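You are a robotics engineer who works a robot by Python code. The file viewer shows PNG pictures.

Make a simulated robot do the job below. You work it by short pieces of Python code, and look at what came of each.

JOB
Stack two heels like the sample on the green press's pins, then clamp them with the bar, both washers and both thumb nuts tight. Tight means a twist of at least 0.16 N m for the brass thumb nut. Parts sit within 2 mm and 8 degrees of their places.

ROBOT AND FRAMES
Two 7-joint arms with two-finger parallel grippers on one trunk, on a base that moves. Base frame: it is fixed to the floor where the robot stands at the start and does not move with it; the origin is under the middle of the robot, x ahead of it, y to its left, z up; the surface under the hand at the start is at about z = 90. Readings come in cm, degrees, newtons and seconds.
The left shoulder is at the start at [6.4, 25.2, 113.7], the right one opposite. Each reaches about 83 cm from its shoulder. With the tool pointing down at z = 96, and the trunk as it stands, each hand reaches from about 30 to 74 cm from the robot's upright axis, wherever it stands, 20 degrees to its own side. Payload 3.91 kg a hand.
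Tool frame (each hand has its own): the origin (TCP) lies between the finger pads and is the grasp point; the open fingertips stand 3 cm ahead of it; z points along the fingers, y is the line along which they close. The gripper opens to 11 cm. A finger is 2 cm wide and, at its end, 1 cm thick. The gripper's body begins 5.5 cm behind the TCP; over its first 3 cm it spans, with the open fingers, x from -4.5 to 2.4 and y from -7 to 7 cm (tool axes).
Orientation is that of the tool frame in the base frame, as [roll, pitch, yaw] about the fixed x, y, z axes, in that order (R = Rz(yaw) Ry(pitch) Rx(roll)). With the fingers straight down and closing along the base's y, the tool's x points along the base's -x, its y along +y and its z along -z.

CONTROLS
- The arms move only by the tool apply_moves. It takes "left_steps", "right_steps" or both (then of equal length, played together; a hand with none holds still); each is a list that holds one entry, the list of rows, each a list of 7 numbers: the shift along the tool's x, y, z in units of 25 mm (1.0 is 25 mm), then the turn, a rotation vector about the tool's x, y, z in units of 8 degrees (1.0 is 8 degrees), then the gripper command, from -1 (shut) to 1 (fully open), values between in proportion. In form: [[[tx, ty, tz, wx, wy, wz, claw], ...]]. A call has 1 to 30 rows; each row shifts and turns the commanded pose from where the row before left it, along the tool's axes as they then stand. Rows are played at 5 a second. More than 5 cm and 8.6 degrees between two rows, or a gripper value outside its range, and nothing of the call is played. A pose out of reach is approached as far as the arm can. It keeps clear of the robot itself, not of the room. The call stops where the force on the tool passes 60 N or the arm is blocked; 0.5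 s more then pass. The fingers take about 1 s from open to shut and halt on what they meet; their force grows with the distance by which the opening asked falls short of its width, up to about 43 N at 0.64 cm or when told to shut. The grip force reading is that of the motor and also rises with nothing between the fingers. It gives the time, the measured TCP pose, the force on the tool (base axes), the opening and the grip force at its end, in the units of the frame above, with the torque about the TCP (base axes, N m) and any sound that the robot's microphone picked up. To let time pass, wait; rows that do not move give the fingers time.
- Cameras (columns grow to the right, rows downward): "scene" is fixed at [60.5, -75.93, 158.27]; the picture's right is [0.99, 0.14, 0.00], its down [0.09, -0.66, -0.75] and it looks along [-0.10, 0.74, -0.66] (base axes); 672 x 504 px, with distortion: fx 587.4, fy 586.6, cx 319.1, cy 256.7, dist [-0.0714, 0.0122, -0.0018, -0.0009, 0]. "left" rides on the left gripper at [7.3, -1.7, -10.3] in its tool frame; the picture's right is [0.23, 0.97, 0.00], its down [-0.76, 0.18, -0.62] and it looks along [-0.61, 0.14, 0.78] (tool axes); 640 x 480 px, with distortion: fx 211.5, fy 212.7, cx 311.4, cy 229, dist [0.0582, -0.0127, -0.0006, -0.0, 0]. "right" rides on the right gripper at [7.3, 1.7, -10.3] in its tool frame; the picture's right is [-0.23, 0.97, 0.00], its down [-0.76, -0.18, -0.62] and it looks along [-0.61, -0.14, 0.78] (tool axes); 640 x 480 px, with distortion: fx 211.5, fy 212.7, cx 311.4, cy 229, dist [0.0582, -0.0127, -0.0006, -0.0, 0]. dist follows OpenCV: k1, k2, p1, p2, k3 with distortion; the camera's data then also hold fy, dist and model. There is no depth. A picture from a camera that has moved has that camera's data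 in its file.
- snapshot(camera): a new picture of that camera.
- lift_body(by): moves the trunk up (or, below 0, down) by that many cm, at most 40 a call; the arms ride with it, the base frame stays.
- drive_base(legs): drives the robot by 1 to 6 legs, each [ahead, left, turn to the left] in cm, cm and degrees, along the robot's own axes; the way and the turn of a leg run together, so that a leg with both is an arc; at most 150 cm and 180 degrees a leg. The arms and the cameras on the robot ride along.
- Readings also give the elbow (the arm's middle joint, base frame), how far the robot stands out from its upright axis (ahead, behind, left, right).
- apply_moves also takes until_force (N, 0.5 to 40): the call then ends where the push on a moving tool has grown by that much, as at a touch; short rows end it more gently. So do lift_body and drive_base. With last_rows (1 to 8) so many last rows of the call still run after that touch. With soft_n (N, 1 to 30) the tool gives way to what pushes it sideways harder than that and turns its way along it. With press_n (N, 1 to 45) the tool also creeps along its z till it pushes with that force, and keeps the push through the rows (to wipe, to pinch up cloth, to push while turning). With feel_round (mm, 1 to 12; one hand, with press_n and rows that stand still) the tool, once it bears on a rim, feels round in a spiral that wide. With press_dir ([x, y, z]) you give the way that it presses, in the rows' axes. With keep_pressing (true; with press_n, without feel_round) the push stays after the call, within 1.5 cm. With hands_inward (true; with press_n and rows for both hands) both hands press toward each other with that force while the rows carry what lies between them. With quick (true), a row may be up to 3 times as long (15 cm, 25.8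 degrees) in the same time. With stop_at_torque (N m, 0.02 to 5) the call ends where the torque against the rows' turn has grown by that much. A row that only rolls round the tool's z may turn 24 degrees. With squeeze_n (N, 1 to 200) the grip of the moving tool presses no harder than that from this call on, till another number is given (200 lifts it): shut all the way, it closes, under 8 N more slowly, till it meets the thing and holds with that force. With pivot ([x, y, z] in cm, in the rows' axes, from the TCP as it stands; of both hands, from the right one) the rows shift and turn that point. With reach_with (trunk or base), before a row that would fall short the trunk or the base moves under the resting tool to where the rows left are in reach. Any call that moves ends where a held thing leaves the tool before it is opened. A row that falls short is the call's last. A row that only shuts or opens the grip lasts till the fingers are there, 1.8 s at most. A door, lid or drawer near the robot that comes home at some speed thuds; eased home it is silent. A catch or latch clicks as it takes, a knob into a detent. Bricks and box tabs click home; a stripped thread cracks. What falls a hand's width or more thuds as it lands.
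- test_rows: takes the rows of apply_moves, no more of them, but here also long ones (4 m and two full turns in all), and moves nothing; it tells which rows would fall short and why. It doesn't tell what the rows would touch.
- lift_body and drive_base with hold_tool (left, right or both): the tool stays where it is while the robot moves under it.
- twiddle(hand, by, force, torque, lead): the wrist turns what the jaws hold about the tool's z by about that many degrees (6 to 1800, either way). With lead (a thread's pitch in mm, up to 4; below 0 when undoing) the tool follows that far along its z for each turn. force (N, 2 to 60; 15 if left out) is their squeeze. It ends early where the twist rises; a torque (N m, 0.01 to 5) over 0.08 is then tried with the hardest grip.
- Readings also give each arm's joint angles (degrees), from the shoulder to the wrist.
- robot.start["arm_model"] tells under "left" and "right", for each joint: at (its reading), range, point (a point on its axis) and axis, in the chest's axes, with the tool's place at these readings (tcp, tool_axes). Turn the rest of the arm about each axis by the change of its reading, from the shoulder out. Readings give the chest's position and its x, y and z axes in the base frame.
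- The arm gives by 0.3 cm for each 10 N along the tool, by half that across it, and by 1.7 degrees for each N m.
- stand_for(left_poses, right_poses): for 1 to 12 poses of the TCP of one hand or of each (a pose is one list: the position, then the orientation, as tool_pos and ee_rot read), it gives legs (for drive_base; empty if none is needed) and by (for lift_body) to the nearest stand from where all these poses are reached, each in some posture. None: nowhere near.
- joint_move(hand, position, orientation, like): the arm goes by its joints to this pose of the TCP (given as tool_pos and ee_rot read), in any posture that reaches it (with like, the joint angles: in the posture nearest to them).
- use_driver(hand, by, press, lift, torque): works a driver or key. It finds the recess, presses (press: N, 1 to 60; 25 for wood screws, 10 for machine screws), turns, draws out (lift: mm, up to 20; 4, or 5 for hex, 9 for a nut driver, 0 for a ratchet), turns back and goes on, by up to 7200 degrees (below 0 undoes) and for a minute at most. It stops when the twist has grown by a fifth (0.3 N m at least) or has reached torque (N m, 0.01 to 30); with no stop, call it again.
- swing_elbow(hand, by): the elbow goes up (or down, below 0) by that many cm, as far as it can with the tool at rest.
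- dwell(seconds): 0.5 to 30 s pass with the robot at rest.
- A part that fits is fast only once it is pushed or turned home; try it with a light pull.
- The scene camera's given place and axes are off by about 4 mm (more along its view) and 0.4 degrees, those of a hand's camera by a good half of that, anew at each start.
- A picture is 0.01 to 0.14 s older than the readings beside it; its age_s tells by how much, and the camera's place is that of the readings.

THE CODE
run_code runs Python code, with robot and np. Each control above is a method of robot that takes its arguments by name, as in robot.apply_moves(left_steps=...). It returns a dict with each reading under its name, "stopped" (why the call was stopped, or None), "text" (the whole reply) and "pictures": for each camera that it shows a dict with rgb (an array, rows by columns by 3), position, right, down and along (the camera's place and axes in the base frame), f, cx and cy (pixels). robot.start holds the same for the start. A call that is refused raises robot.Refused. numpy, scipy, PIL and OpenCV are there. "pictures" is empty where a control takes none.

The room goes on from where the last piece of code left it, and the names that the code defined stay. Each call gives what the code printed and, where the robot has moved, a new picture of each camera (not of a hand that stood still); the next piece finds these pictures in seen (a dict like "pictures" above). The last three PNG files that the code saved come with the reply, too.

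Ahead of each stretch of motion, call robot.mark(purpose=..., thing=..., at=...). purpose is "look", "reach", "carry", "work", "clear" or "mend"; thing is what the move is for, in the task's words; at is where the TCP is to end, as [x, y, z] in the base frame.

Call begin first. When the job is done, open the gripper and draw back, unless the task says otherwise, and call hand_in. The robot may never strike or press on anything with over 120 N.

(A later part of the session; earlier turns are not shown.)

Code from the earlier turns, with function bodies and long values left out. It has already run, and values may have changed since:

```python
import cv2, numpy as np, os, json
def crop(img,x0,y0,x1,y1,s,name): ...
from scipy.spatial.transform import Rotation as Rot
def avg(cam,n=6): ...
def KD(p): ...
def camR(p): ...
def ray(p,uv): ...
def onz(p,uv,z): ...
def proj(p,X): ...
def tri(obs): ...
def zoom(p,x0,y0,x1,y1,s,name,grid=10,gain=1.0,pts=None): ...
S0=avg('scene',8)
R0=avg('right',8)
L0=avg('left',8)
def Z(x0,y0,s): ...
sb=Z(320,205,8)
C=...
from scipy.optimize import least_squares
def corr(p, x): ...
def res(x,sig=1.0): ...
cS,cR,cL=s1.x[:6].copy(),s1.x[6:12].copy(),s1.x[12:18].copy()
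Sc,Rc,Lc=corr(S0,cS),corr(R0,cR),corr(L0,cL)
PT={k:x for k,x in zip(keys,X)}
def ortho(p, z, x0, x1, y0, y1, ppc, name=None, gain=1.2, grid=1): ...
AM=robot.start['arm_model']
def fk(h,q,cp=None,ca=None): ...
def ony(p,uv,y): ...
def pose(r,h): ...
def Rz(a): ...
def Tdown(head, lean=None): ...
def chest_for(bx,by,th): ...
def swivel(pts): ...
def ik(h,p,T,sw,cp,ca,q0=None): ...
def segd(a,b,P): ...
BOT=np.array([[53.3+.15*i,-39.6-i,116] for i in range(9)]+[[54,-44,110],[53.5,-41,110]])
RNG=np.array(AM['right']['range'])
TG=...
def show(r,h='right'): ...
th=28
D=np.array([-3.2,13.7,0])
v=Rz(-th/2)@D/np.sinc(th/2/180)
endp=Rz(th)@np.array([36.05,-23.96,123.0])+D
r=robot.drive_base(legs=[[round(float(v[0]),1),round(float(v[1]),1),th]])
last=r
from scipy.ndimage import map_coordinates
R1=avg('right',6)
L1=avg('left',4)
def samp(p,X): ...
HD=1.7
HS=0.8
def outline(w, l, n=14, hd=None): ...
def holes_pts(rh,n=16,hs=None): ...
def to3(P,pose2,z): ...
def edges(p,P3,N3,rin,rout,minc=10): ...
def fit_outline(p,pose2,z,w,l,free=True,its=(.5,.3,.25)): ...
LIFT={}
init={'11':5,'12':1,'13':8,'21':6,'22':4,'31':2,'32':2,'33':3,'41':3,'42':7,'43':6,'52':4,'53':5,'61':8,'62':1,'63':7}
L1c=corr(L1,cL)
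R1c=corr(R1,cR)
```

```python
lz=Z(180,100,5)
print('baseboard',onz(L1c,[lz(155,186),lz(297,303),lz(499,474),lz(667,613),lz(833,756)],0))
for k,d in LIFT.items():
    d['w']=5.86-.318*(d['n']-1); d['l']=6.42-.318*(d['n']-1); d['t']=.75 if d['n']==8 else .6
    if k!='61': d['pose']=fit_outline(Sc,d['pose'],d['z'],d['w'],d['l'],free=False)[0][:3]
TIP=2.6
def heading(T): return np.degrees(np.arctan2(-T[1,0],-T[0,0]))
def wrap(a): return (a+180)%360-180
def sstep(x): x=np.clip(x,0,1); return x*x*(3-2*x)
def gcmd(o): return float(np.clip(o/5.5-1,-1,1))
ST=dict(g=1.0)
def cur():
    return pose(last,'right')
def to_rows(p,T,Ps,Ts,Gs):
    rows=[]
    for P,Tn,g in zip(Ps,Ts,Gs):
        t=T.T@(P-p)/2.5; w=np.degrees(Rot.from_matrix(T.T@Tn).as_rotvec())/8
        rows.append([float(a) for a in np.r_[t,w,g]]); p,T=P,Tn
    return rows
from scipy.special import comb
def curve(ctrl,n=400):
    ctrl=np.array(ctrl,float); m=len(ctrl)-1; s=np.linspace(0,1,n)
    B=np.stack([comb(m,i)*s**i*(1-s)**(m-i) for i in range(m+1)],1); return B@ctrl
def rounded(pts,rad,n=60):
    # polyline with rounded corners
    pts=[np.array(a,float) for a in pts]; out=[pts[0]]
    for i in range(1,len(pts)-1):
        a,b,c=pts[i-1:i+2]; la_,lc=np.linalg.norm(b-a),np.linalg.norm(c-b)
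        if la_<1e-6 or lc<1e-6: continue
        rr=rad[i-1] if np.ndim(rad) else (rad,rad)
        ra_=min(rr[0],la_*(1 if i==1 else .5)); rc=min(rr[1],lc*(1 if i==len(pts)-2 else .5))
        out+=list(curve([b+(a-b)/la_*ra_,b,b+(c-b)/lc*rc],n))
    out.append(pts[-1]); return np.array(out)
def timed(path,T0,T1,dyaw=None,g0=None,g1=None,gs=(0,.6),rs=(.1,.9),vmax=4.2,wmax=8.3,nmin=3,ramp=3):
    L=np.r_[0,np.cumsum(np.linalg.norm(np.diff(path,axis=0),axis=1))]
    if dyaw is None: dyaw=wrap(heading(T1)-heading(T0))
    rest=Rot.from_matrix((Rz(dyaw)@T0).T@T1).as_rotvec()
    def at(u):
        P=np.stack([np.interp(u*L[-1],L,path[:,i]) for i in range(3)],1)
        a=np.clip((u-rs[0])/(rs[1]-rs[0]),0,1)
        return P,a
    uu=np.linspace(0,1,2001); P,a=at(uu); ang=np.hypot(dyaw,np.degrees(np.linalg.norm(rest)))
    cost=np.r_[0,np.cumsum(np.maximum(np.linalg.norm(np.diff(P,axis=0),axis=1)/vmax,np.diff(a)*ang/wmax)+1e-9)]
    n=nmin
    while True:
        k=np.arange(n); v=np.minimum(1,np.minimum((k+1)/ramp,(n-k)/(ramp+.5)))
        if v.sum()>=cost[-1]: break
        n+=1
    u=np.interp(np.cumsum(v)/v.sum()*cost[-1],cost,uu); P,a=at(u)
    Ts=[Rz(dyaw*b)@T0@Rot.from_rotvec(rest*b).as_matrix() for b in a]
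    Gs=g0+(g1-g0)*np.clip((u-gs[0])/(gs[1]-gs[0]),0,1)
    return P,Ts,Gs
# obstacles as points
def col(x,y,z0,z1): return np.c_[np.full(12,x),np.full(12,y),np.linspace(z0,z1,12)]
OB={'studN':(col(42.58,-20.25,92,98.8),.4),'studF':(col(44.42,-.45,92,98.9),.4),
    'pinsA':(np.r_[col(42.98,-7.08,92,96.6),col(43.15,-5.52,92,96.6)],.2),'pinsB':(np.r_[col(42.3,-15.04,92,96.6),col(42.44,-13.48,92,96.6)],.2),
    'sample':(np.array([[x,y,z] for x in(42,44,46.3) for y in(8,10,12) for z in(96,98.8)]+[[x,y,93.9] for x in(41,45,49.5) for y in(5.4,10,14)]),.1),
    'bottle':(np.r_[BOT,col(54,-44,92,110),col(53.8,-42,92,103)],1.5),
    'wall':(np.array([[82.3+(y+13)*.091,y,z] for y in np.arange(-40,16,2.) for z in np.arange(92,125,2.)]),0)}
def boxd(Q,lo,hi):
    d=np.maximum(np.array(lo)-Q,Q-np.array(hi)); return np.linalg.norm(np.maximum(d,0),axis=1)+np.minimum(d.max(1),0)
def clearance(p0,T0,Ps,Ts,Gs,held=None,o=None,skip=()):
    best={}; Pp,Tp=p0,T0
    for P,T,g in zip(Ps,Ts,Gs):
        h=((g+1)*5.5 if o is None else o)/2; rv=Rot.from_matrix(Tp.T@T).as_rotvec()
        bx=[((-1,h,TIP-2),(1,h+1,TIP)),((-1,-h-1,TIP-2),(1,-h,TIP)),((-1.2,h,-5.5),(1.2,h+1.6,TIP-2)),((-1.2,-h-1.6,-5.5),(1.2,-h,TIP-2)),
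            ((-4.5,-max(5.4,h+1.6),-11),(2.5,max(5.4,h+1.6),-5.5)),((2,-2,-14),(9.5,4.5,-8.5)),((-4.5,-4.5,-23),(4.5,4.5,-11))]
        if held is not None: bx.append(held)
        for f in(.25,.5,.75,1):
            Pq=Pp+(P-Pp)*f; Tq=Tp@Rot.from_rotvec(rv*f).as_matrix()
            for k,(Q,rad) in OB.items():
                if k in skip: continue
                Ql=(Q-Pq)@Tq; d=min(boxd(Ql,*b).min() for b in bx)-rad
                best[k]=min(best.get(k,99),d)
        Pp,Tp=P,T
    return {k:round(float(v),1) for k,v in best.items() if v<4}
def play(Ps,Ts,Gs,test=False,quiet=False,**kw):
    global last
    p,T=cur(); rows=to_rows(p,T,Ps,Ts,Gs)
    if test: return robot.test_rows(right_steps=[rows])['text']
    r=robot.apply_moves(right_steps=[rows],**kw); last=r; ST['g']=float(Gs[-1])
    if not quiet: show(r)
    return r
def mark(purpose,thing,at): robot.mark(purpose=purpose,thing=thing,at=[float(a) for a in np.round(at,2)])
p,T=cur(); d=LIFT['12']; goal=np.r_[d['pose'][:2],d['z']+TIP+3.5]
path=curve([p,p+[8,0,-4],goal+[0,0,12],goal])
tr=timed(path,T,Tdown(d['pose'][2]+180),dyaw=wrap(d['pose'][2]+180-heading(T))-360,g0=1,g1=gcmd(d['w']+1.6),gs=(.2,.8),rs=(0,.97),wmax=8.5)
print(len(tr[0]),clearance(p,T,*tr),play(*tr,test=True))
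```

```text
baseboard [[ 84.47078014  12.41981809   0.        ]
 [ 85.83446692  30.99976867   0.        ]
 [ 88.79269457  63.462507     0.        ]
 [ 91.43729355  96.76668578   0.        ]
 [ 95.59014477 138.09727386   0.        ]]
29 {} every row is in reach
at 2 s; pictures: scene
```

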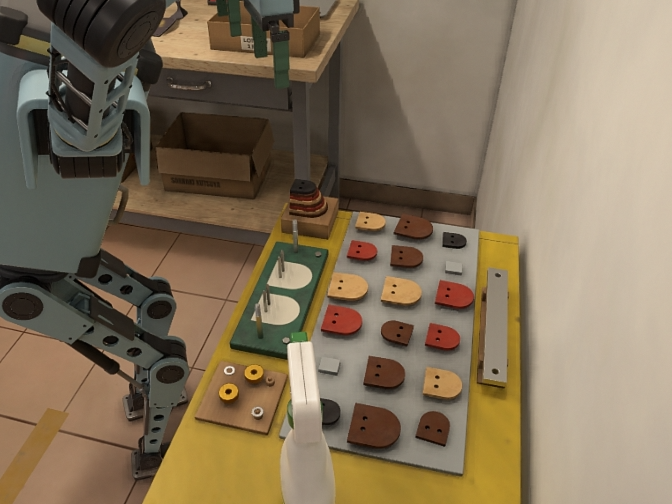

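```python
mark('reach','heel lift (layer 1, brown)',goal)
r=play(*tr); print(r['text'])
VIEWS=[]
def view(n=3):
    p=avg('right',n); p['tp'],p['tT']=cur(); VIEWS.append(p); return p
V=view(); Vc=corr(V,cR)
zoom(V,60,20,560,300,3,'a.png',grid=20,gain=1.2,pts=proj(Vc,np.array(list(PT.values()))))
```

```text
t 8.4 stop None pos [62.89, 9.27, 98.74] rot [179.9, 0.0, -13.5] F [-0.1, -0.1, -0.7] M [0.01, 0.0, 0.02] open 7.47 gf 0.1
   q [-27.5, 138.8, 38.7, 85.4, -59.8, 69.2, 67.7] elbow [43.64, -13.04, 127.46] chest [0.8, 16.06, 114.64] {}
clock: 8.4
left_tool_pos: [25.28, 36.95, 119.78]
left_ee_rot: [180.0, 0.1, -152.2]
left_contact_force: [-0.5, 0.0, 0.6]
left_ft_torque: [0.02, 0.01, -0.02]
left_opening: 11.0
left_gripper_force: 0.0
left_joint angles: [141.2, 23.6, -71.3, 107.5, 121.5, -108.2, 92.9]
left_elbow: [10.77, 61.99, 127.71]
right_tool_pos: [62.89, 9.27, 98.74]
right_ee_rot: [179.9, 0.0, -13.5]
right_contact_force: [-0.1, -0.1, -0.7]
right_ft_torque: [0.01, 0.0, 0.02]
right_opening: 7.47
right_gripper_force: 0.1
right_joint angles: [-27.5, 138.8, 38.7, 85.4, -59.8, 69.2, 67.7]
right_elbow: [43.64, -13.04, 127.46]
right joints allow a turn about the tool's z of: [110.0, -240.0]
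trunk travel left (down, up): [-40.0, 11.4]
robot x, y, heading: [-3.28, 13.92, 27.6]
stands out: [63.0, 29.1, 42.6, 53.7]
chest position: [0.8, 16.06, 114.64]
chest axes: [[0.791, 0.4151, -0.4495], [-0.4647, 0.8855, 0.0001], [0.3981, 0.2088, 0.8933]]
Traceback (most recent call last):
  File "code16", line 8, in <module>
    zoom(V,60,20,560,300,3,'a.png',grid=20,gain=1.2,pts=proj(Vc,np.array(list(PT.values()))))
    ~~~~^^^^^^^^^^^^^^^^^^^^^^^^^^^^^^^^^^^^^^^^^^^^^^^^^^^^^^^^^^^^^^^^^^^^^^^^^^^^^^^^^^^^^
  File "code2", line 49, in zoom
    cv2.circle(c,(int(round((u-x0+.5)*s-.5)),int(round((v-y0+.5)*s-.5))),2,(0,255,0),-1)
    ~~~~~~~~~~^^^^^^^^^^^^^^^^^^^^^^^^^^^^^^^^^^^^^^^^^^^^^^^^^^^^^^^^^^^^^^^^^^^^^^^^^^
cv2.error: OpenCV(4.12.0) :-1: error: (-5:Bad argument) in function 'circle'
> Overload resolution failed:
>  - Can't parse 'center'. Sequence item with index 0 has a wrong type
>  - Can't parse 'center'. Sequence item with index 0 has a wrong type
at 8 s; pictures: scene, right
```

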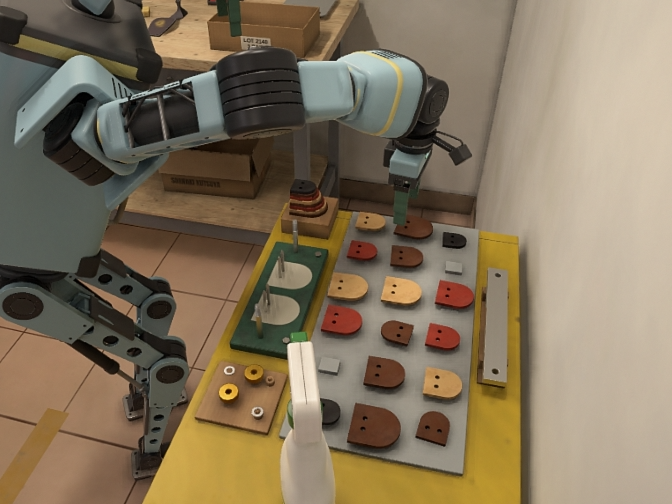

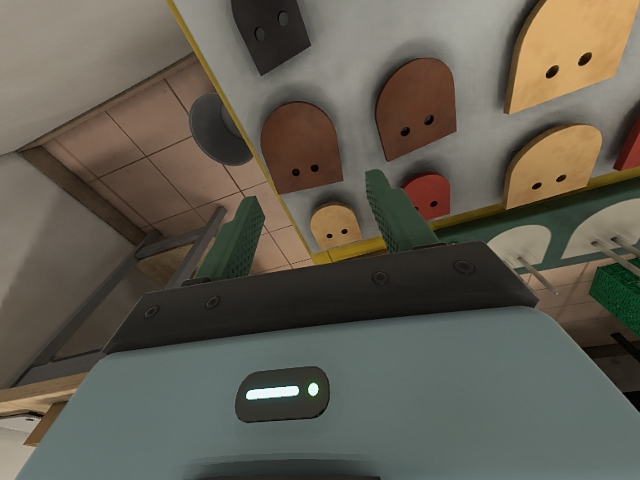

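```python
_zoom=zoom
def zoom(p,x0,y0,x1,y1,s,name,grid=10,gain=1.0,pts=None):
    if pts is not None:
        pts=np.array(pts).reshape(-1,2); pts=pts[(np.abs(pts)<2000).all(1)]
    return _zoom(p,x0,y0,x1,y1,s,name,grid,gain,pts)
def arm(r=None):
    r=last if r is None else r
    return fk('right',r['right_joint angles'],r['chest position'],r['chest axes'])
a,B,pts=arm(); print(a,np.round(pts,1),swivel(pts))
S2=avg('scene',3)
zoom(S2,200,30,490,250,5,'b.png',grid=20,gain=1.3,pts=proj(Sc,np.r_[pts,[a],[a+[0,0,-2.6]]]))
zoom(V,220,0,640,300,3.5,'a.png',grid=20,gain=1.2,pts=proj(Vc,np.array(list(PT.values()))))
for k in('12','22','11','32','31','13'):
    d=LIFT[k]; x,e,E=fit_outline(Vc,d['pose'],d['z'],d['w'],d['l']); print(k,np.round(d['pose'],2),np.round(x,2),round(e,3))
```

```text
[62.95579953  9.11647747 98.69014611] [[ 10.8   0.8 113.7]
 [ 14.1  -5.4 113.7]
 [ 22.5  -8.4 118.1]
 [ 43.7 -13.1 127.2]
 [ 51.5  -6.7 125.1]
 [ 63.    9.1 117.7]
 [ 63.    9.1 112.2]] 54.112760033579704
12 [ 63.21   9.16 -13.34] [ 63.7    9.57 -13.06   5.83   6.38] 0.012
22 [62.51  0.56 -0.09] [62.94  0.97 -0.23  4.87  5.47] 0.009
11 [55.78  9.42 -5.96] [56.35  9.83 -5.69  4.54  5.1 ] 0.012
32 [61.74 -7.89 -5.1 ] [62.14 -7.5  -5.19  5.54  6.09] 0.006
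31 [53.15 -8.08 -2.03] [53.53 -7.71 -2.8   5.54  6.1 ] 0.006
13 [71.45  7.11 -1.57] [71.89  7.51 -2.68  3.63  4.27] 0.005
at 8 s; pictures: b.png, a.png
```

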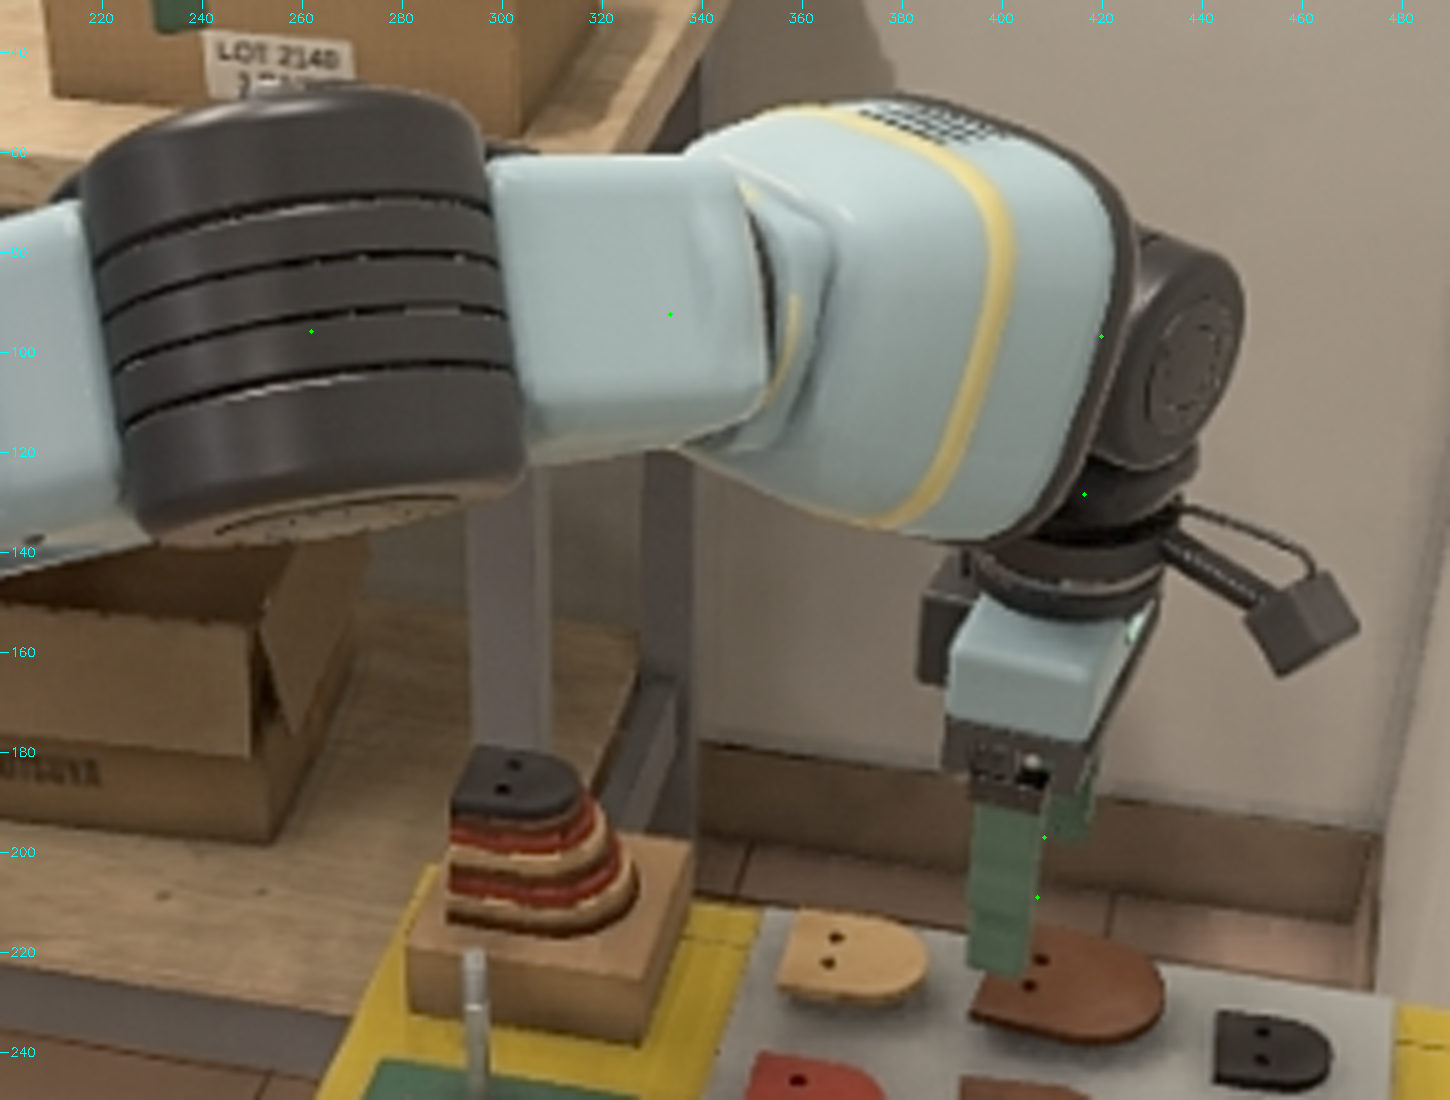

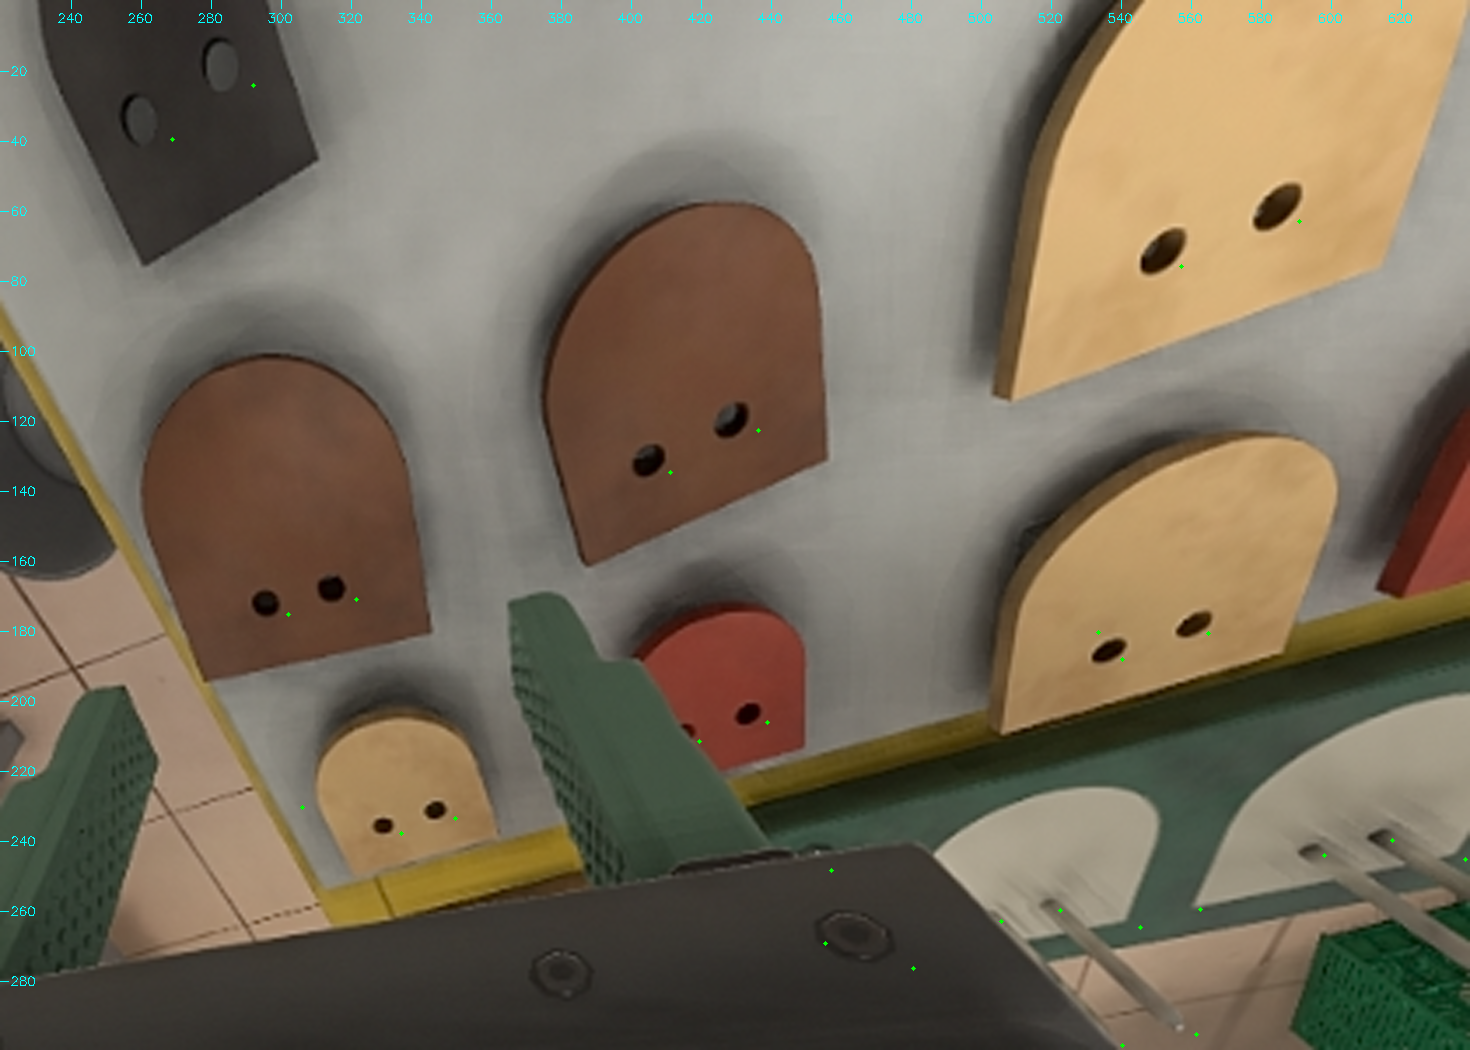

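```python
def fit_holes(p,pose2,z,rh=.28,its=(.25,.18,.15)):
    # returns the two hole centres (3D on plane z) and radius
    out=[];rs_=[]
    a=np.arange(20)*2*np.pi/20; u=np.c_[np.cos(a),np.sin(a),np.zeros(20)]
    for c in to3(np.array([[0,-HS],[0,HS]]),pose2,z):
        r_=rh
        for rr in its:
            P3=c+u*r_; t=edges(p,P3,-u,rr+.08,rr,minc=5); ok=~np.isnan(t)
            if ok.sum()<10: c=c*np.nan; break
            E=(P3-u*np.nan_to_num(t)[:,None])[ok]
            s=least_squares(lambda y:np.linalg.norm(E[:,:2]-y[:2],axis=1)-y[2],[c[0],c[1],r_],loss='cauchy',f_scale=.02)
            c=np.r_[s.x[:2],z]; r_=s.x[2]
        out.append(c);rs_.append(r_)
    return np.array(out),rs_
OBS=[]  # (view, camera kind, point name, uv, sigma)
for k,v in C.items():
    for c,uv in v.items():
        if not k.endswith('t') or k=='wflat': OBS.append((dict(S=S0,R=R0,L=L0)[c],c,k,np.array(uv),.35))
def add_lift_obs(Vw,Vcorr,kind,ks,sig,shift=(0,0),holes=True,verbose=True):
    for k in ks:
        d=LIFT[k]; x,e,E=fit_outline(Vcorr,d['pose']+[shift[0],shift[1],0],d['z'],d['w'],d['l'],free=False)
        H=to3(np.array([[0,-HS],[0,HS]]),x,d['z']); 
        H2,rr=fit_holes(Vcorr,x[:3],d['z']) if holes else (H,[0,0])
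        if verbose: print(k,np.round(x[:3],2),round(e,3),'holes-outline',np.round((H2-H)[:,:2]@Rz(x[2])[:2,:2],3).tolist(),np.round(rr,3))
        nm='ab' if k not in('42','63') else 'ba'
        for i in(0,1):
            if np.isfinite(H2[i]).all() and np.linalg.norm(H2[i]-H[i])<.15: OBS.append((Vw,kind,k+nm[i],proj(Vcorr,H2[i]),sig))
add_lift_obs(V,Vc,'R',['12','22','11','32','31','13'],.25,shift=(.45,.4))
add_lift_obs(R1,R1c,'R',['12','22','11','21','32','31','41','42','43','52','53','62','63','13'],.3,shift=(0,0),holes=False)
```

```text
12 [ 63.69   9.57 -13.01] 0.019 holes-outline [[-0.037, 0.017], [-0.009, 0.001]] [0.311 0.319]
22 [62.94  0.98 -0.27] 0.009 holes-outline [[-0.026, 0.008], [-0.028, -0.01]] [0.317 0.313]
11 [56.31  9.83 -4.83] 0.018 holes-outline [[-0.023, 0.014], [-0.013, -0.002]] [0.309 0.291]
32 [62.14 -7.5  -5.22] 0.005 holes-outline [[-0.026, -0.006], [-0.019, -0.01]] [0.317 0.318]
31 [53.53 -7.71 -2.81] 0.007 holes-outline [[-0.027, -0.003], [-0.03, -0.014]] [0.316 0.317]
13 [71.9   7.51 -2.36] 0.007 holes-outline [[-0.007, 0.01], [-0.013, 0.001]] [0.302 0.309]
12 [ 63.21   9.3  -11.96] 0.035 holes-outline [[0.0, 0.0], [0.0, 0.0]] [0 0]
22 [62.5   0.83  0.16] 0.061 holes-outline [[0.0, 0.0], [0.0, 0.0]] [0 0]
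11 [55.81  9.6  -4.88] 0.033 holes-outline [[0.0, 0.0], [0.0, 0.0]] [0 0]
21 [55.24  1.3  -6.14] 0.029 holes-outline [[0.0, 0.0], [0.0, 0.0]] [0 0]
32 [61.76 -7.72 -4.17] 0.019 holes-outline [[0.0, 0.0], [0.0, 0.0]] [0 0]
31 [53.19 -7.87 -2.84] 0.03 holes-outline [[0.0, 0.0], [0.0, 0.0]] [0 0]
41 [ 53.29 -15.3   -4.47] 0.035 holes-outline [[0.0, 0.0], [0.0, 0.0]] [0 0]
42 [ 63.11 -16.58 170.18] 0.046 holes-outline [[0.0, 0.0], [0.0, 0.0]] [0 0]
43 [ 68.92 -16.54  -9.24] 0.029 holes-outline [[0.0, 0.0], [0.0, 0.0]] [0 0]
52 [ 60.52 -24.31  -4.06] 0.044 holes-outline [[0.0, 0.0], [0.0, 0.0]] [0 0]
53 [ 68.65 -25.06  -5.3 ] 0.045 holes-outline [[0.0, 0.0], [0.0, 0.0]] [0 0]
62 [ 59.41 -33.11  -4.7 ] 0.066 holes-outline [[0.0, 0.0], [0.0, 0.0]] [0 0]
63 [ 68.4  -32.15  77.42] 0.044 holes-outline [[0.0, 0.0], [0.0, 0.0]] [0 0]
13 [71.41  7.3  -3.46] 0.035 holes-outline [[0.0, 0.0], [0.0, 0.0]] [0 0]
at 8 s; pictures: none, as the robot has not moved
```

```python
HD=1.675
for k in('31a','31b'):
    OBS.append((S0,'S',k,np.array(sb(157,664) if k=='31a' else sb(170,610)),.35))
from scipy.sparse import lil_matrix
def BA(verbose=True,vs=(.025,.04)):
    global cS,cR,cL,Sc
    names=sorted({o[2] for o in OBS}); views=[]
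    for o in OBS:
        if not any(o[0] is v[0] for v in views): views.append((o[0],o[1]))
    ni={k:i for i,k in enumerate(names)}; nv=len(views)
    grp=[[o for o in OBS if o[0] is v[0]] for v in views]
    G=[(np.array([ni[o[2]] for o in g]),np.array([o[3] for o in g]),np.array([o[4] for o in g])) for g in grp]
    off=18+6*nv
    def f(x):
        X=x[off:].reshape(-1,3); r=[]
        for j,(v,kd) in enumerate(views):
            i='SRL'.index(kd); c=corr(v,x[6*i:6*i+6]+x[18+6*j:24+6*j]); idx,uv,sg=G[j]
            e=(proj(c,X[idx])-uv)/sg[:,None]; r.append((e/np.sqrt(np.sqrt(1+e**2/4))).ravel())
        r+=[x[:6]/np.array([.4,.4,.6,.4,.4,.4]),x[6:18]/.25,(x[18:off].reshape(-1,6)/np.array([vs[0]]*3+[vs[1]]*3)).ravel(),(X-X0).ravel()/20]
        return np.concatenate(r)
    X0=np.array([PT[k] for k in names]); x0=np.r_[cS,cR,cL,np.zeros(6*nv),X0.ravel()]
    s=least_squares(f,x0,method='lm' )
    cS,cR,cL=s.x[:6].copy(),s.x[6:12].copy(),s.x[12:18].copy(); Sc=corr(S0,cS)
    for k,x in zip(names,s.x[off:].reshape(-1,3)): PT[k]=x
    if verbose:
        print('cS',np.round(cS,2),'cR',np.round(cR,3),'cL',np.round(cL,2)); print(np.round(s.x[18:off].reshape(-1,6),3))
        cov=np.linalg.inv(s.jac.T@s.jac); print('sd cR',np.round(np.sqrt(np.diag(cov))[6:12],3),'rms',np.sqrt(np.mean(s.fun[:2*len(OBS)]**2)))
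    return s
s=BA()
for k in ['12a','12b','22a','62a','63a','13a','61a','61b','A1b','A2b','B1b','B2b','studN_b','studF_b','studN_tip','studF_tip','wflat','mat1','tray2']: print(k,np.round(PT[k],2))
Vc=corr(V,cR); p0,T0=cur(); o=T0.T@(Vc['position']-p0); print('cam in tool',o)
zoom(V,200,150,420,290,7,'a.png',gain=1.4,pts=proj(Vc,np.array([p0+T0@np.array([x,y,z]) for x in(-1,1) for y in(-3.735,3.735) for z in(2.6,3)])))
```

```text
cS [-0.19 -0.5  -0.61  0.05 -0.44 -0.1 ] cR [ 0.147 -0.041 -0.108 -0.169 -0.165  0.029] cL [ 0.23  0.11  0.44 -0.12  0.22 -0.04]
[[-0.001 -0.002 -0.001  0.    -0.004 -0.001]
 [ 0.009  0.003 -0.004  0.002  0.034  0.003]
 [ 0.002  0.001  0.004 -0.003  0.006 -0.001]
 [ 0.003 -0.009  0.015  0.004 -0.001 -0.009]
 [-0.01   0.005 -0.011 -0.011 -0.038  0.007]]
sd cR [0.052 0.127 0.143 0.111 0.077 0.076] rms 0.3251410037033721
12a [63.31  8.69 92.47]
12b [63.7  10.25 92.46]
22a [6.276e+01 2.000e-02 9.246e+01]
62a [ 59.49 -34.02  92.34]
63a [ 67.86 -32.14  91.56]
13a [71.76  6.58 91.69]
61a [ 53.78 -32.76  92.31]
61b [ 53.84 -31.21  92.28]
A1b [43.18 -6.89 91.88]
A2b [43.35 -5.32 91.84]
B1b [ 42.49 -14.88  91.89]
B2b [ 42.61 -13.34  91.88]
studN_b [ 42.76 -20.14  91.85]
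studF_b [44.64 -0.24 91.89]
studN_tip [ 42.79 -20.07  98.6 ]
studF_tip [44.62 -0.22 98.8 ]
wflat [ 39.54 -26.41  91.11]
mat1 [ 72.4  -37.94  91.02]
tray2 [ 47.91 -25.68  90.75]
cam in tool [  7.41378612   1.88546233 -10.46572842]
at 8 s; pictures: a.png
```

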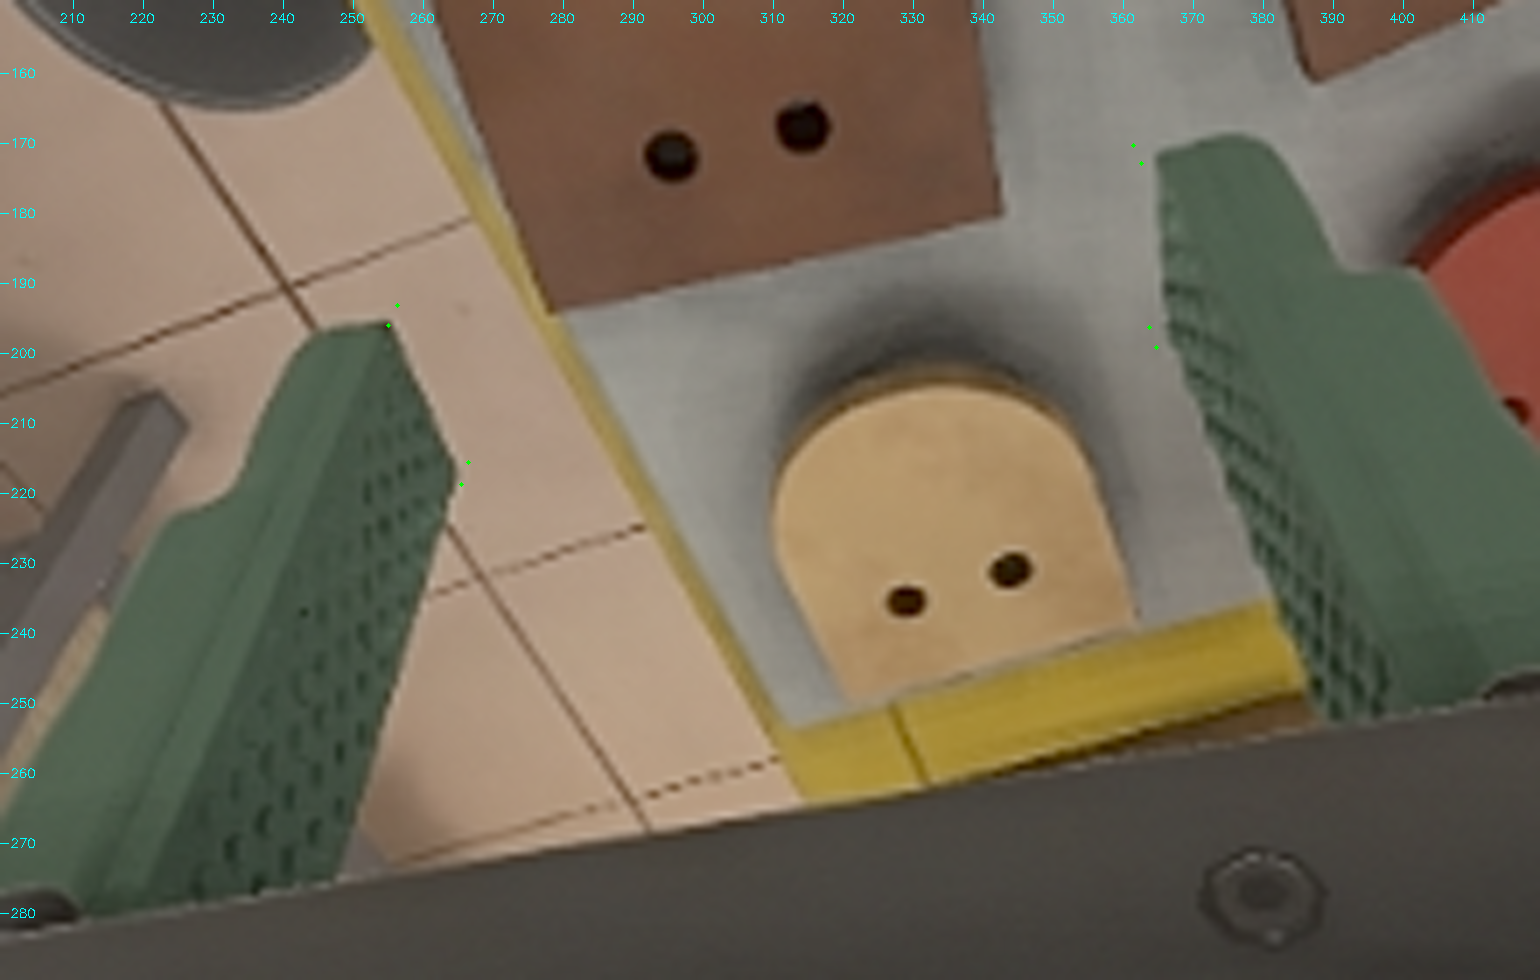

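```python
zoom(R0,210,150,420,240,7,'a.png',gain=1.4)
zoom(S2,385,180,425,235,16,'b.png',gain=1.4)
def tool_ray(Vw,uv,tp,tT):
    c=corr(Vw,cR); return tT.T@(c['position']-tp),(tT.T@ray(c,uv).T).T
pR0,TR0=pose(robot.start,'right')
for z in(2.4,2.7,3.0):
    o,d=tool_ray(V,[(255.3,195.3),(264.7,216.5),(364.8,171.5),(366.3,196.5)],p0,T0); A=o+d*((z-o[2])/d[:,2])[:,None]
    o,d=tool_ray(R0,[(231.8,200.6),(242,221),(393.3,165),(393.4,192.5)],pR0,TR0); B=o+d*((z-o[2])/d[:,2])[:,None]
    print(z,np.round(A[:,:2],2).tolist(),np.round(B[:,:2],2).tolist(),'gap',round((A[2:,1]-A[:2,1]).mean(),2),round((B[2:,1]-B[:2,1]).mean(),2))
```

```text
2.4 [[1.14, -3.61], [-0.67, -3.63], [1.15, 3.85], [-0.69, 3.82]] [[1.17, -5.3], [-0.62, -5.37], [1.23, 5.65], [-0.73, 5.68]] gap 7.46 11.0
2.7 [[1.0, -3.74], [-0.86, -3.76], [1.01, 3.9], [-0.88, 3.87]] [[1.02, -5.47], [-0.81, -5.54], [1.09, 5.73], [-0.92, 5.76]] gap 7.63 11.25
3.0 [[0.85, -3.87], [-1.05, -3.89], [0.86, 3.94], [-1.07, 3.91]] [[0.88, -5.64], [-1.0, -5.72], [0.94, 5.82], [-1.11, 5.85]] gap 7.81 11.51
at 8 s; pictures: a.png, b.png
```

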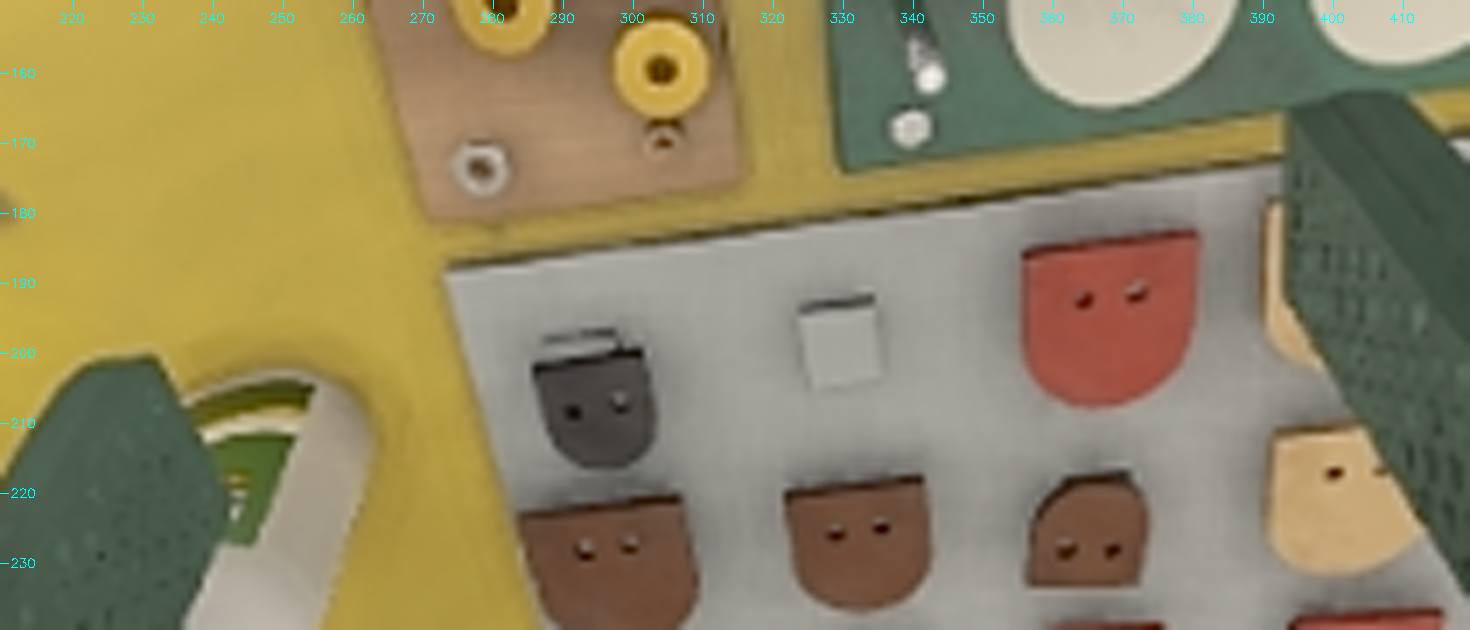

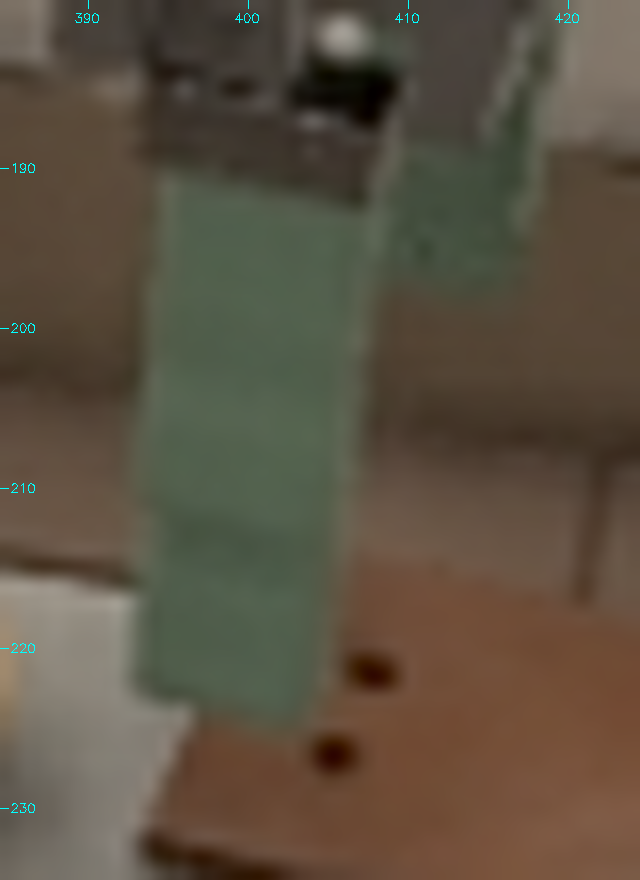

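```python
def sync_lifts():
    for k,d in LIFT.items():
        if d.get('done'): continue
        a,b=PT[k+'a'],PT[k+'b']; m=(a+b)/2; d['pose'][:2]=m[:2]; d['z']=m[2]
sync_lifts()
def see_lift(k,Vw,verbose=True):
    d=LIFT[k]; c=corr(Vw,cR); x,e,E=fit_outline(c,d['pose'],d['z'],d['w'],d['l'],free=False)
    H,rr=fit_holes(c,x[:3],d['z'])
    if verbose: print(k,'was',np.round(d['pose'],2),'now',np.round(x[:3],2),'z',round(d['z'],2),'e',round(e,3),'n',len(E),'holes',np.round(H.mean(0)[:2],2),np.round(rr,2))
    d['pose']=x[:3]; return x[:3]
def line(goal,T1,g0,g1=None,vmax=2.5,ctrl=None,**kw):
    p,T=cur(); goal=np.array(goal,float)
    path=curve([p]+list(ctrl or [])+[goal])
    return timed(path,T,T1,g0=g0,g1=g0 if g1 is None else g1,vmax=vmax,**kw)
def addgrip(tr,g,n=1):
    Ps,Ts,Gs=tr
    return np.r_[Ps,[Ps[-1]]*n],list(Ts)+[Ts[-1]]*n,np.r_[Gs,[g]*n]
x=see_lift('12',V); d=LIFT['12']
goal=np.r_[x[:2],d['z']-d['t']+TIP-.05]
tr=addgrip(line(goal,Tdown(x[2]+180),ST['g'],ctrl=[goal+[0,0,2.5]],rs=(0,.6)),-1)
mark('reach','heel lift (layer 1, brown)',goal); print(goal)
r=play(*tr,squeeze_n=20)
V=view()
zoom(V,220,100,420,280,7,'a.png',gain=1.4)
```

```text
12 was [ 63.5    9.47 -13.34] now [ 63.51   9.47 -13.21] z 92.47 e 0.012 n 54 holes [63.5   9.48] [0.31 0.32]
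[63.5080798   9.47016402 94.41546725]
t 10.7 stop None pos [63.86, 9.37, 94.28] rot [-180.0, 0.0, -13.4] F [0.5, -0.1, 0.8] M [-0.02, -0.01, 0.0] open 5.88 gf 16.4
   q [-34.4, 138.3, 41.9, 83.1, -63.6, 66.9, 67.9] elbow [44.94, -12.74, 124.24] chest [0.73, 16.13, 114.49] {}
at 11 s; pictures: scene, right, a.png
```

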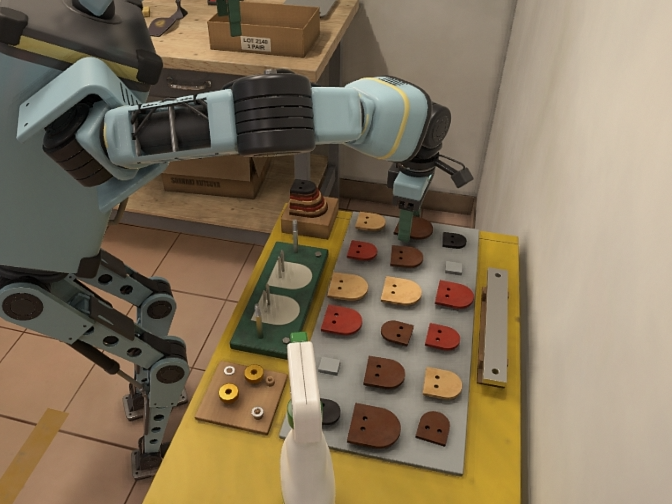

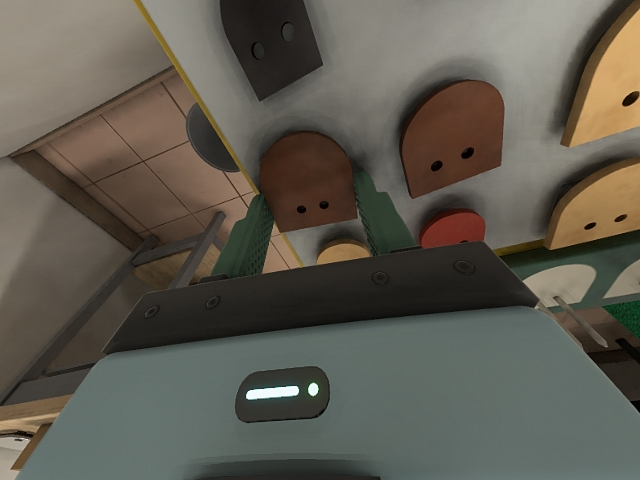

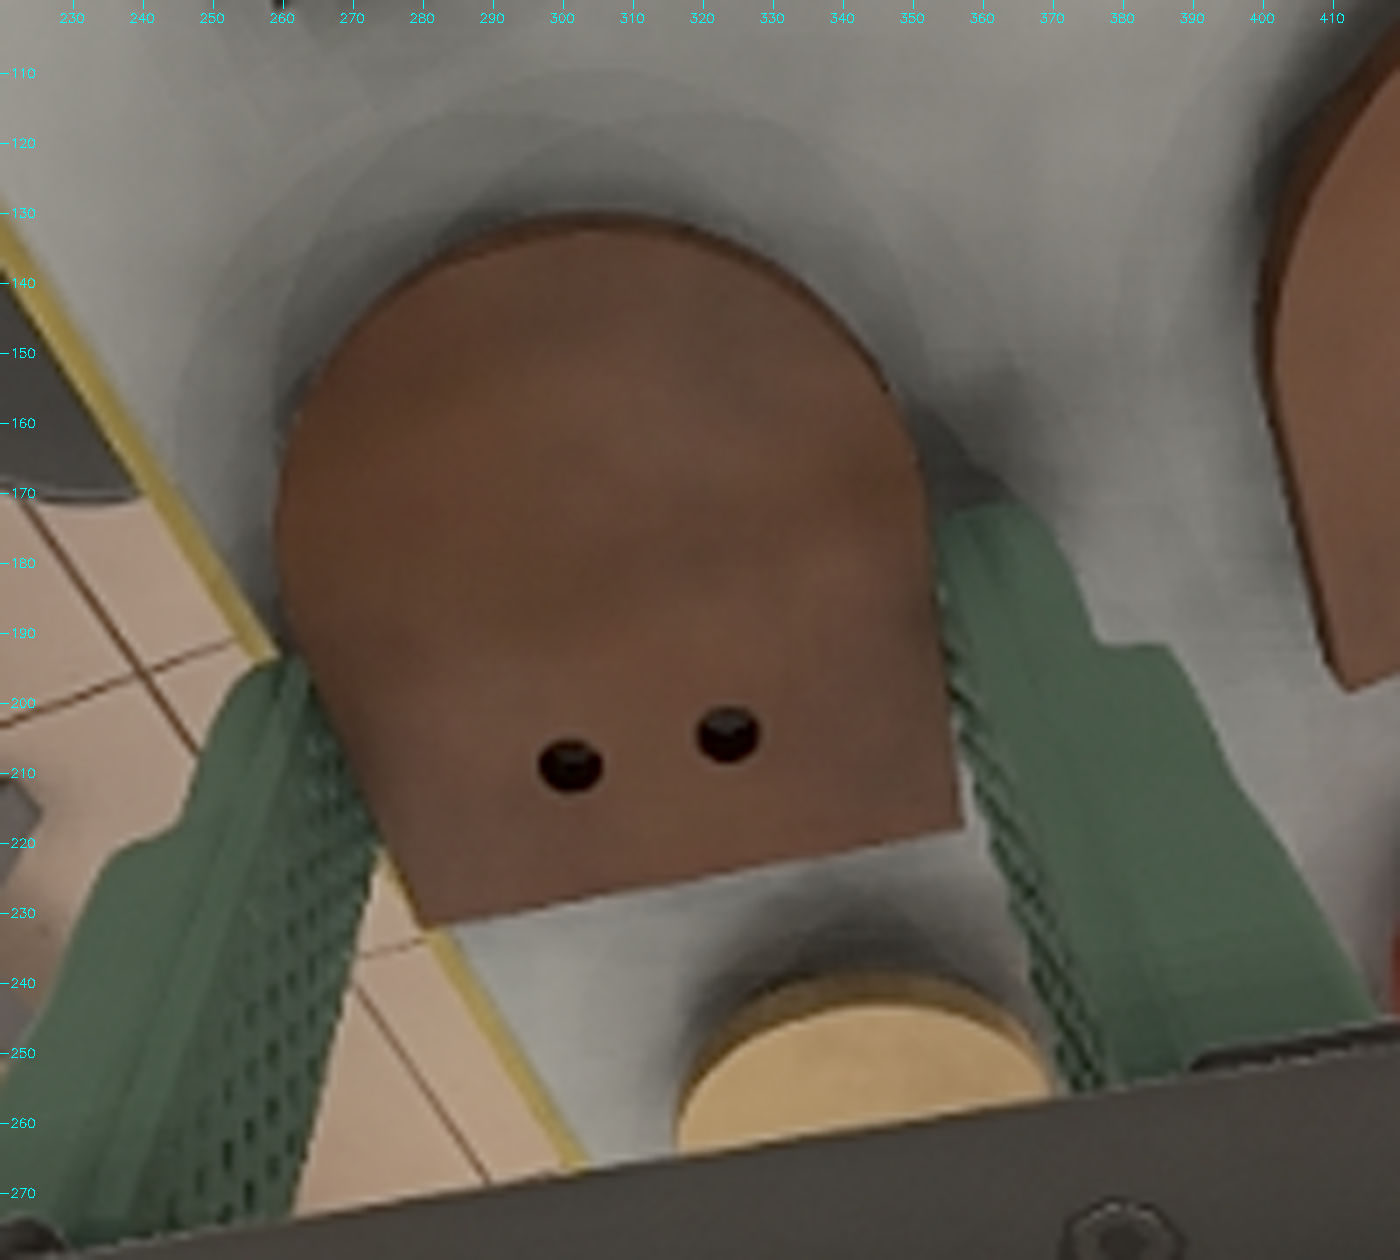

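```python
CMD=dict(p=np.array([63.86,9.37,94.38]),T=Tdown(-13.4+180))
def cur_cmd(): return CMD['p'].copy(),CMD['T'].copy()
def play(Ps,Ts,Gs,test=False,quiet=False,**kw):
    global last
    p,T=cur_cmd(); rows=to_rows(p,T,Ps,Ts,Gs)
    if test: return robot.test_rows(right_steps=[rows])['text']
    r=robot.apply_moves(right_steps=[rows],**kw); last=r; ST['g']=float(Gs[-1])
    CMD['p'],CMD['T']=np.array(Ps[-1],float),Ts[-1]
    if not quiet:
        show(r); pm,Tm=cur(); print('   meas-cmd',np.round(pm-CMD['p'],2),np.round(np.degrees(Rot.from_matrix(Tm@CMD['T'].T).as_rotvec()),2))
    if r['stopped'] or any(k in kw for k in('press_n','soft_n')):
        print(r['text']); CMD['p'],CMD['T']=cur()
    return r
def line(goal,T1,g0,g1=None,vmax=2.5,ctrl=None,**kw):
    p,T=cur_cmd(); goal=np.array(goal,float)
    path=curve([p]+list(ctrl or [])+[goal])
    return timed(path,T,T1,g0=g0,g1=g0 if g1 is None else g1,vmax=vmax,**kw)
Vc=corr(V,cR)
add_lift_obs(V,Vc,'R',['22','31','13'],.2)
s=BA(); sync_lifts()
def fit6(c,R0_,t0,w,l,usek=(0,1,2),its=(.3,.2,.15),tilt_sd=3.,z_sd=.5,skipx=None,rh=.31):
    # 6-dof pose of a lift's top face (lift frame -> base) from its edges and holes
    P,N,K=outline(w,l); keep=np.isin(K,usek)
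    if skipx is not None: keep&=~((K==1)&(P[:,0]>skipx[0])&(P[:,0]<skipx[1]))
    P,N=P[keep],N[keep]; Ph,Nh=holes_pts(rh); nO=len(P)
    P=np.c_[np.r_[P,Ph],np.zeros(nO+len(Ph))]; N=np.c_[np.r_[N,Nh],np.zeros(len(P))]; ish=np.arange(len(P))>=nO
    x=np.zeros(7); o=np.array(c['position'])
    def RT(x): return R0_@Rot.from_rotvec(np.radians(x[3:6])).as_matrix(),t0+x[:3]
    for rr in its:
        R_,t_=RT(x); P3=P@R_.T+t_; N3=N@R_.T
        t=edges(c,P3,N3,rr+.05,rr,minc=6); ok=~np.isnan(t); D=(P3+np.nan_to_num(t)[:,None]*N3)-o
        def f(x):
            R_,t_=RT(x); Dl=D@R_; ol=(o-t_)@R_; E=ol+Dl*(-ol[2]/Dl[:,2])[:,None]
            e=(((E-P)*N).sum(1)-x[6]*ish)[ok]/.02
            return np.r_[np.sign(e)*np.sqrt(np.log1p(e**2)),x[3]/tilt_sd,x[4]/tilt_sd,x[2]/z_sd,x[6]/.02]
        s=least_squares(f,x,x_scale=[.02,.02,.05,1,1,.3,.02]); x=s.x
    R_,t_=RT(x); return R_,t_,np.median(np.abs(s.fun[:-4]))*.02,(D+o)[ok]
d=LIFT['12']; Vc=corr(V,cR)
R_,t_,e,E=fit6(Vc,Rz(d['pose'][2]),np.r_[d['pose'][:2],d['z']],d['w'],d['l'])
print(np.round(t_,2),np.round(Rot.from_matrix(R_).as_euler('xyz',degrees=True),2),e,'in tool',np.round(V['tT'].T@(t_-V['tp']),2))
for k in ['12a','12b','A1b','A2b','B1b','B2b','A1t','A2t']: print(k,np.round(PT[k],2))
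zoom(V,220,100,420,280,7,'a.png',gain=1.4,pts=proj(Vc,E))
```

```text
22 [62.86  0.89 -0.65] 0.019 holes-outline [[0.013, -0.002], [-0.002, -0.021]] [0.313 0.313]
31 [53.55 -7.74 -2.46] 0.01 holes-outline [[0.002, 0.032], [-0.014, 0.009]] [0.308 0.312]
13 [71.8   7.37 -2.65] 0.007 holes-outline [[0.007, 0.021], [-0.003, 0.001]] [0.3 0.3]
cS [-0.17 -0.46 -0.71  0.04 -0.45 -0.07] cR [ 0.128 -0.045 -0.12  -0.145 -0.152  0.034] cL [ 0.25  0.1   0.44 -0.1   0.22 -0.04]
[[-0.001 -0.002 -0.001  0.    -0.005 -0.001]
 [ 0.001  0.001 -0.001  0.004  0.015 -0.001]
 [ 0.002  0.001  0.004 -0.003  0.006 -0.001]
 [-0.003 -0.036  0.043  0.016 -0.022 -0.016]
 [-0.002  0.005 -0.01  -0.011 -0.021  0.01 ]
 [ 0.005  0.03  -0.034 -0.013  0.025  0.008]]
sd cR [0.05  0.126 0.142 0.108 0.076 0.075] rms 0.3308823148527311
[63.58  9.47 92.36] [ -0.29   0.4  -13.11] 0.010624434334763917 in tool [-0.3  -0.03  1.92]
12a [63.33  8.71 92.39]
12b [63.72 10.27 92.39]
A1b [43.17 -6.89 91.81]
A2b [43.34 -5.32 91.77]
B1b [ 42.47 -14.9   91.83]
B2b [ 42.6  -13.35  91.81]
A1t [42.98 -7.1  96.59]
A2t [43.15 -5.51 96.57]
at 11 s; pictures: a.png
```

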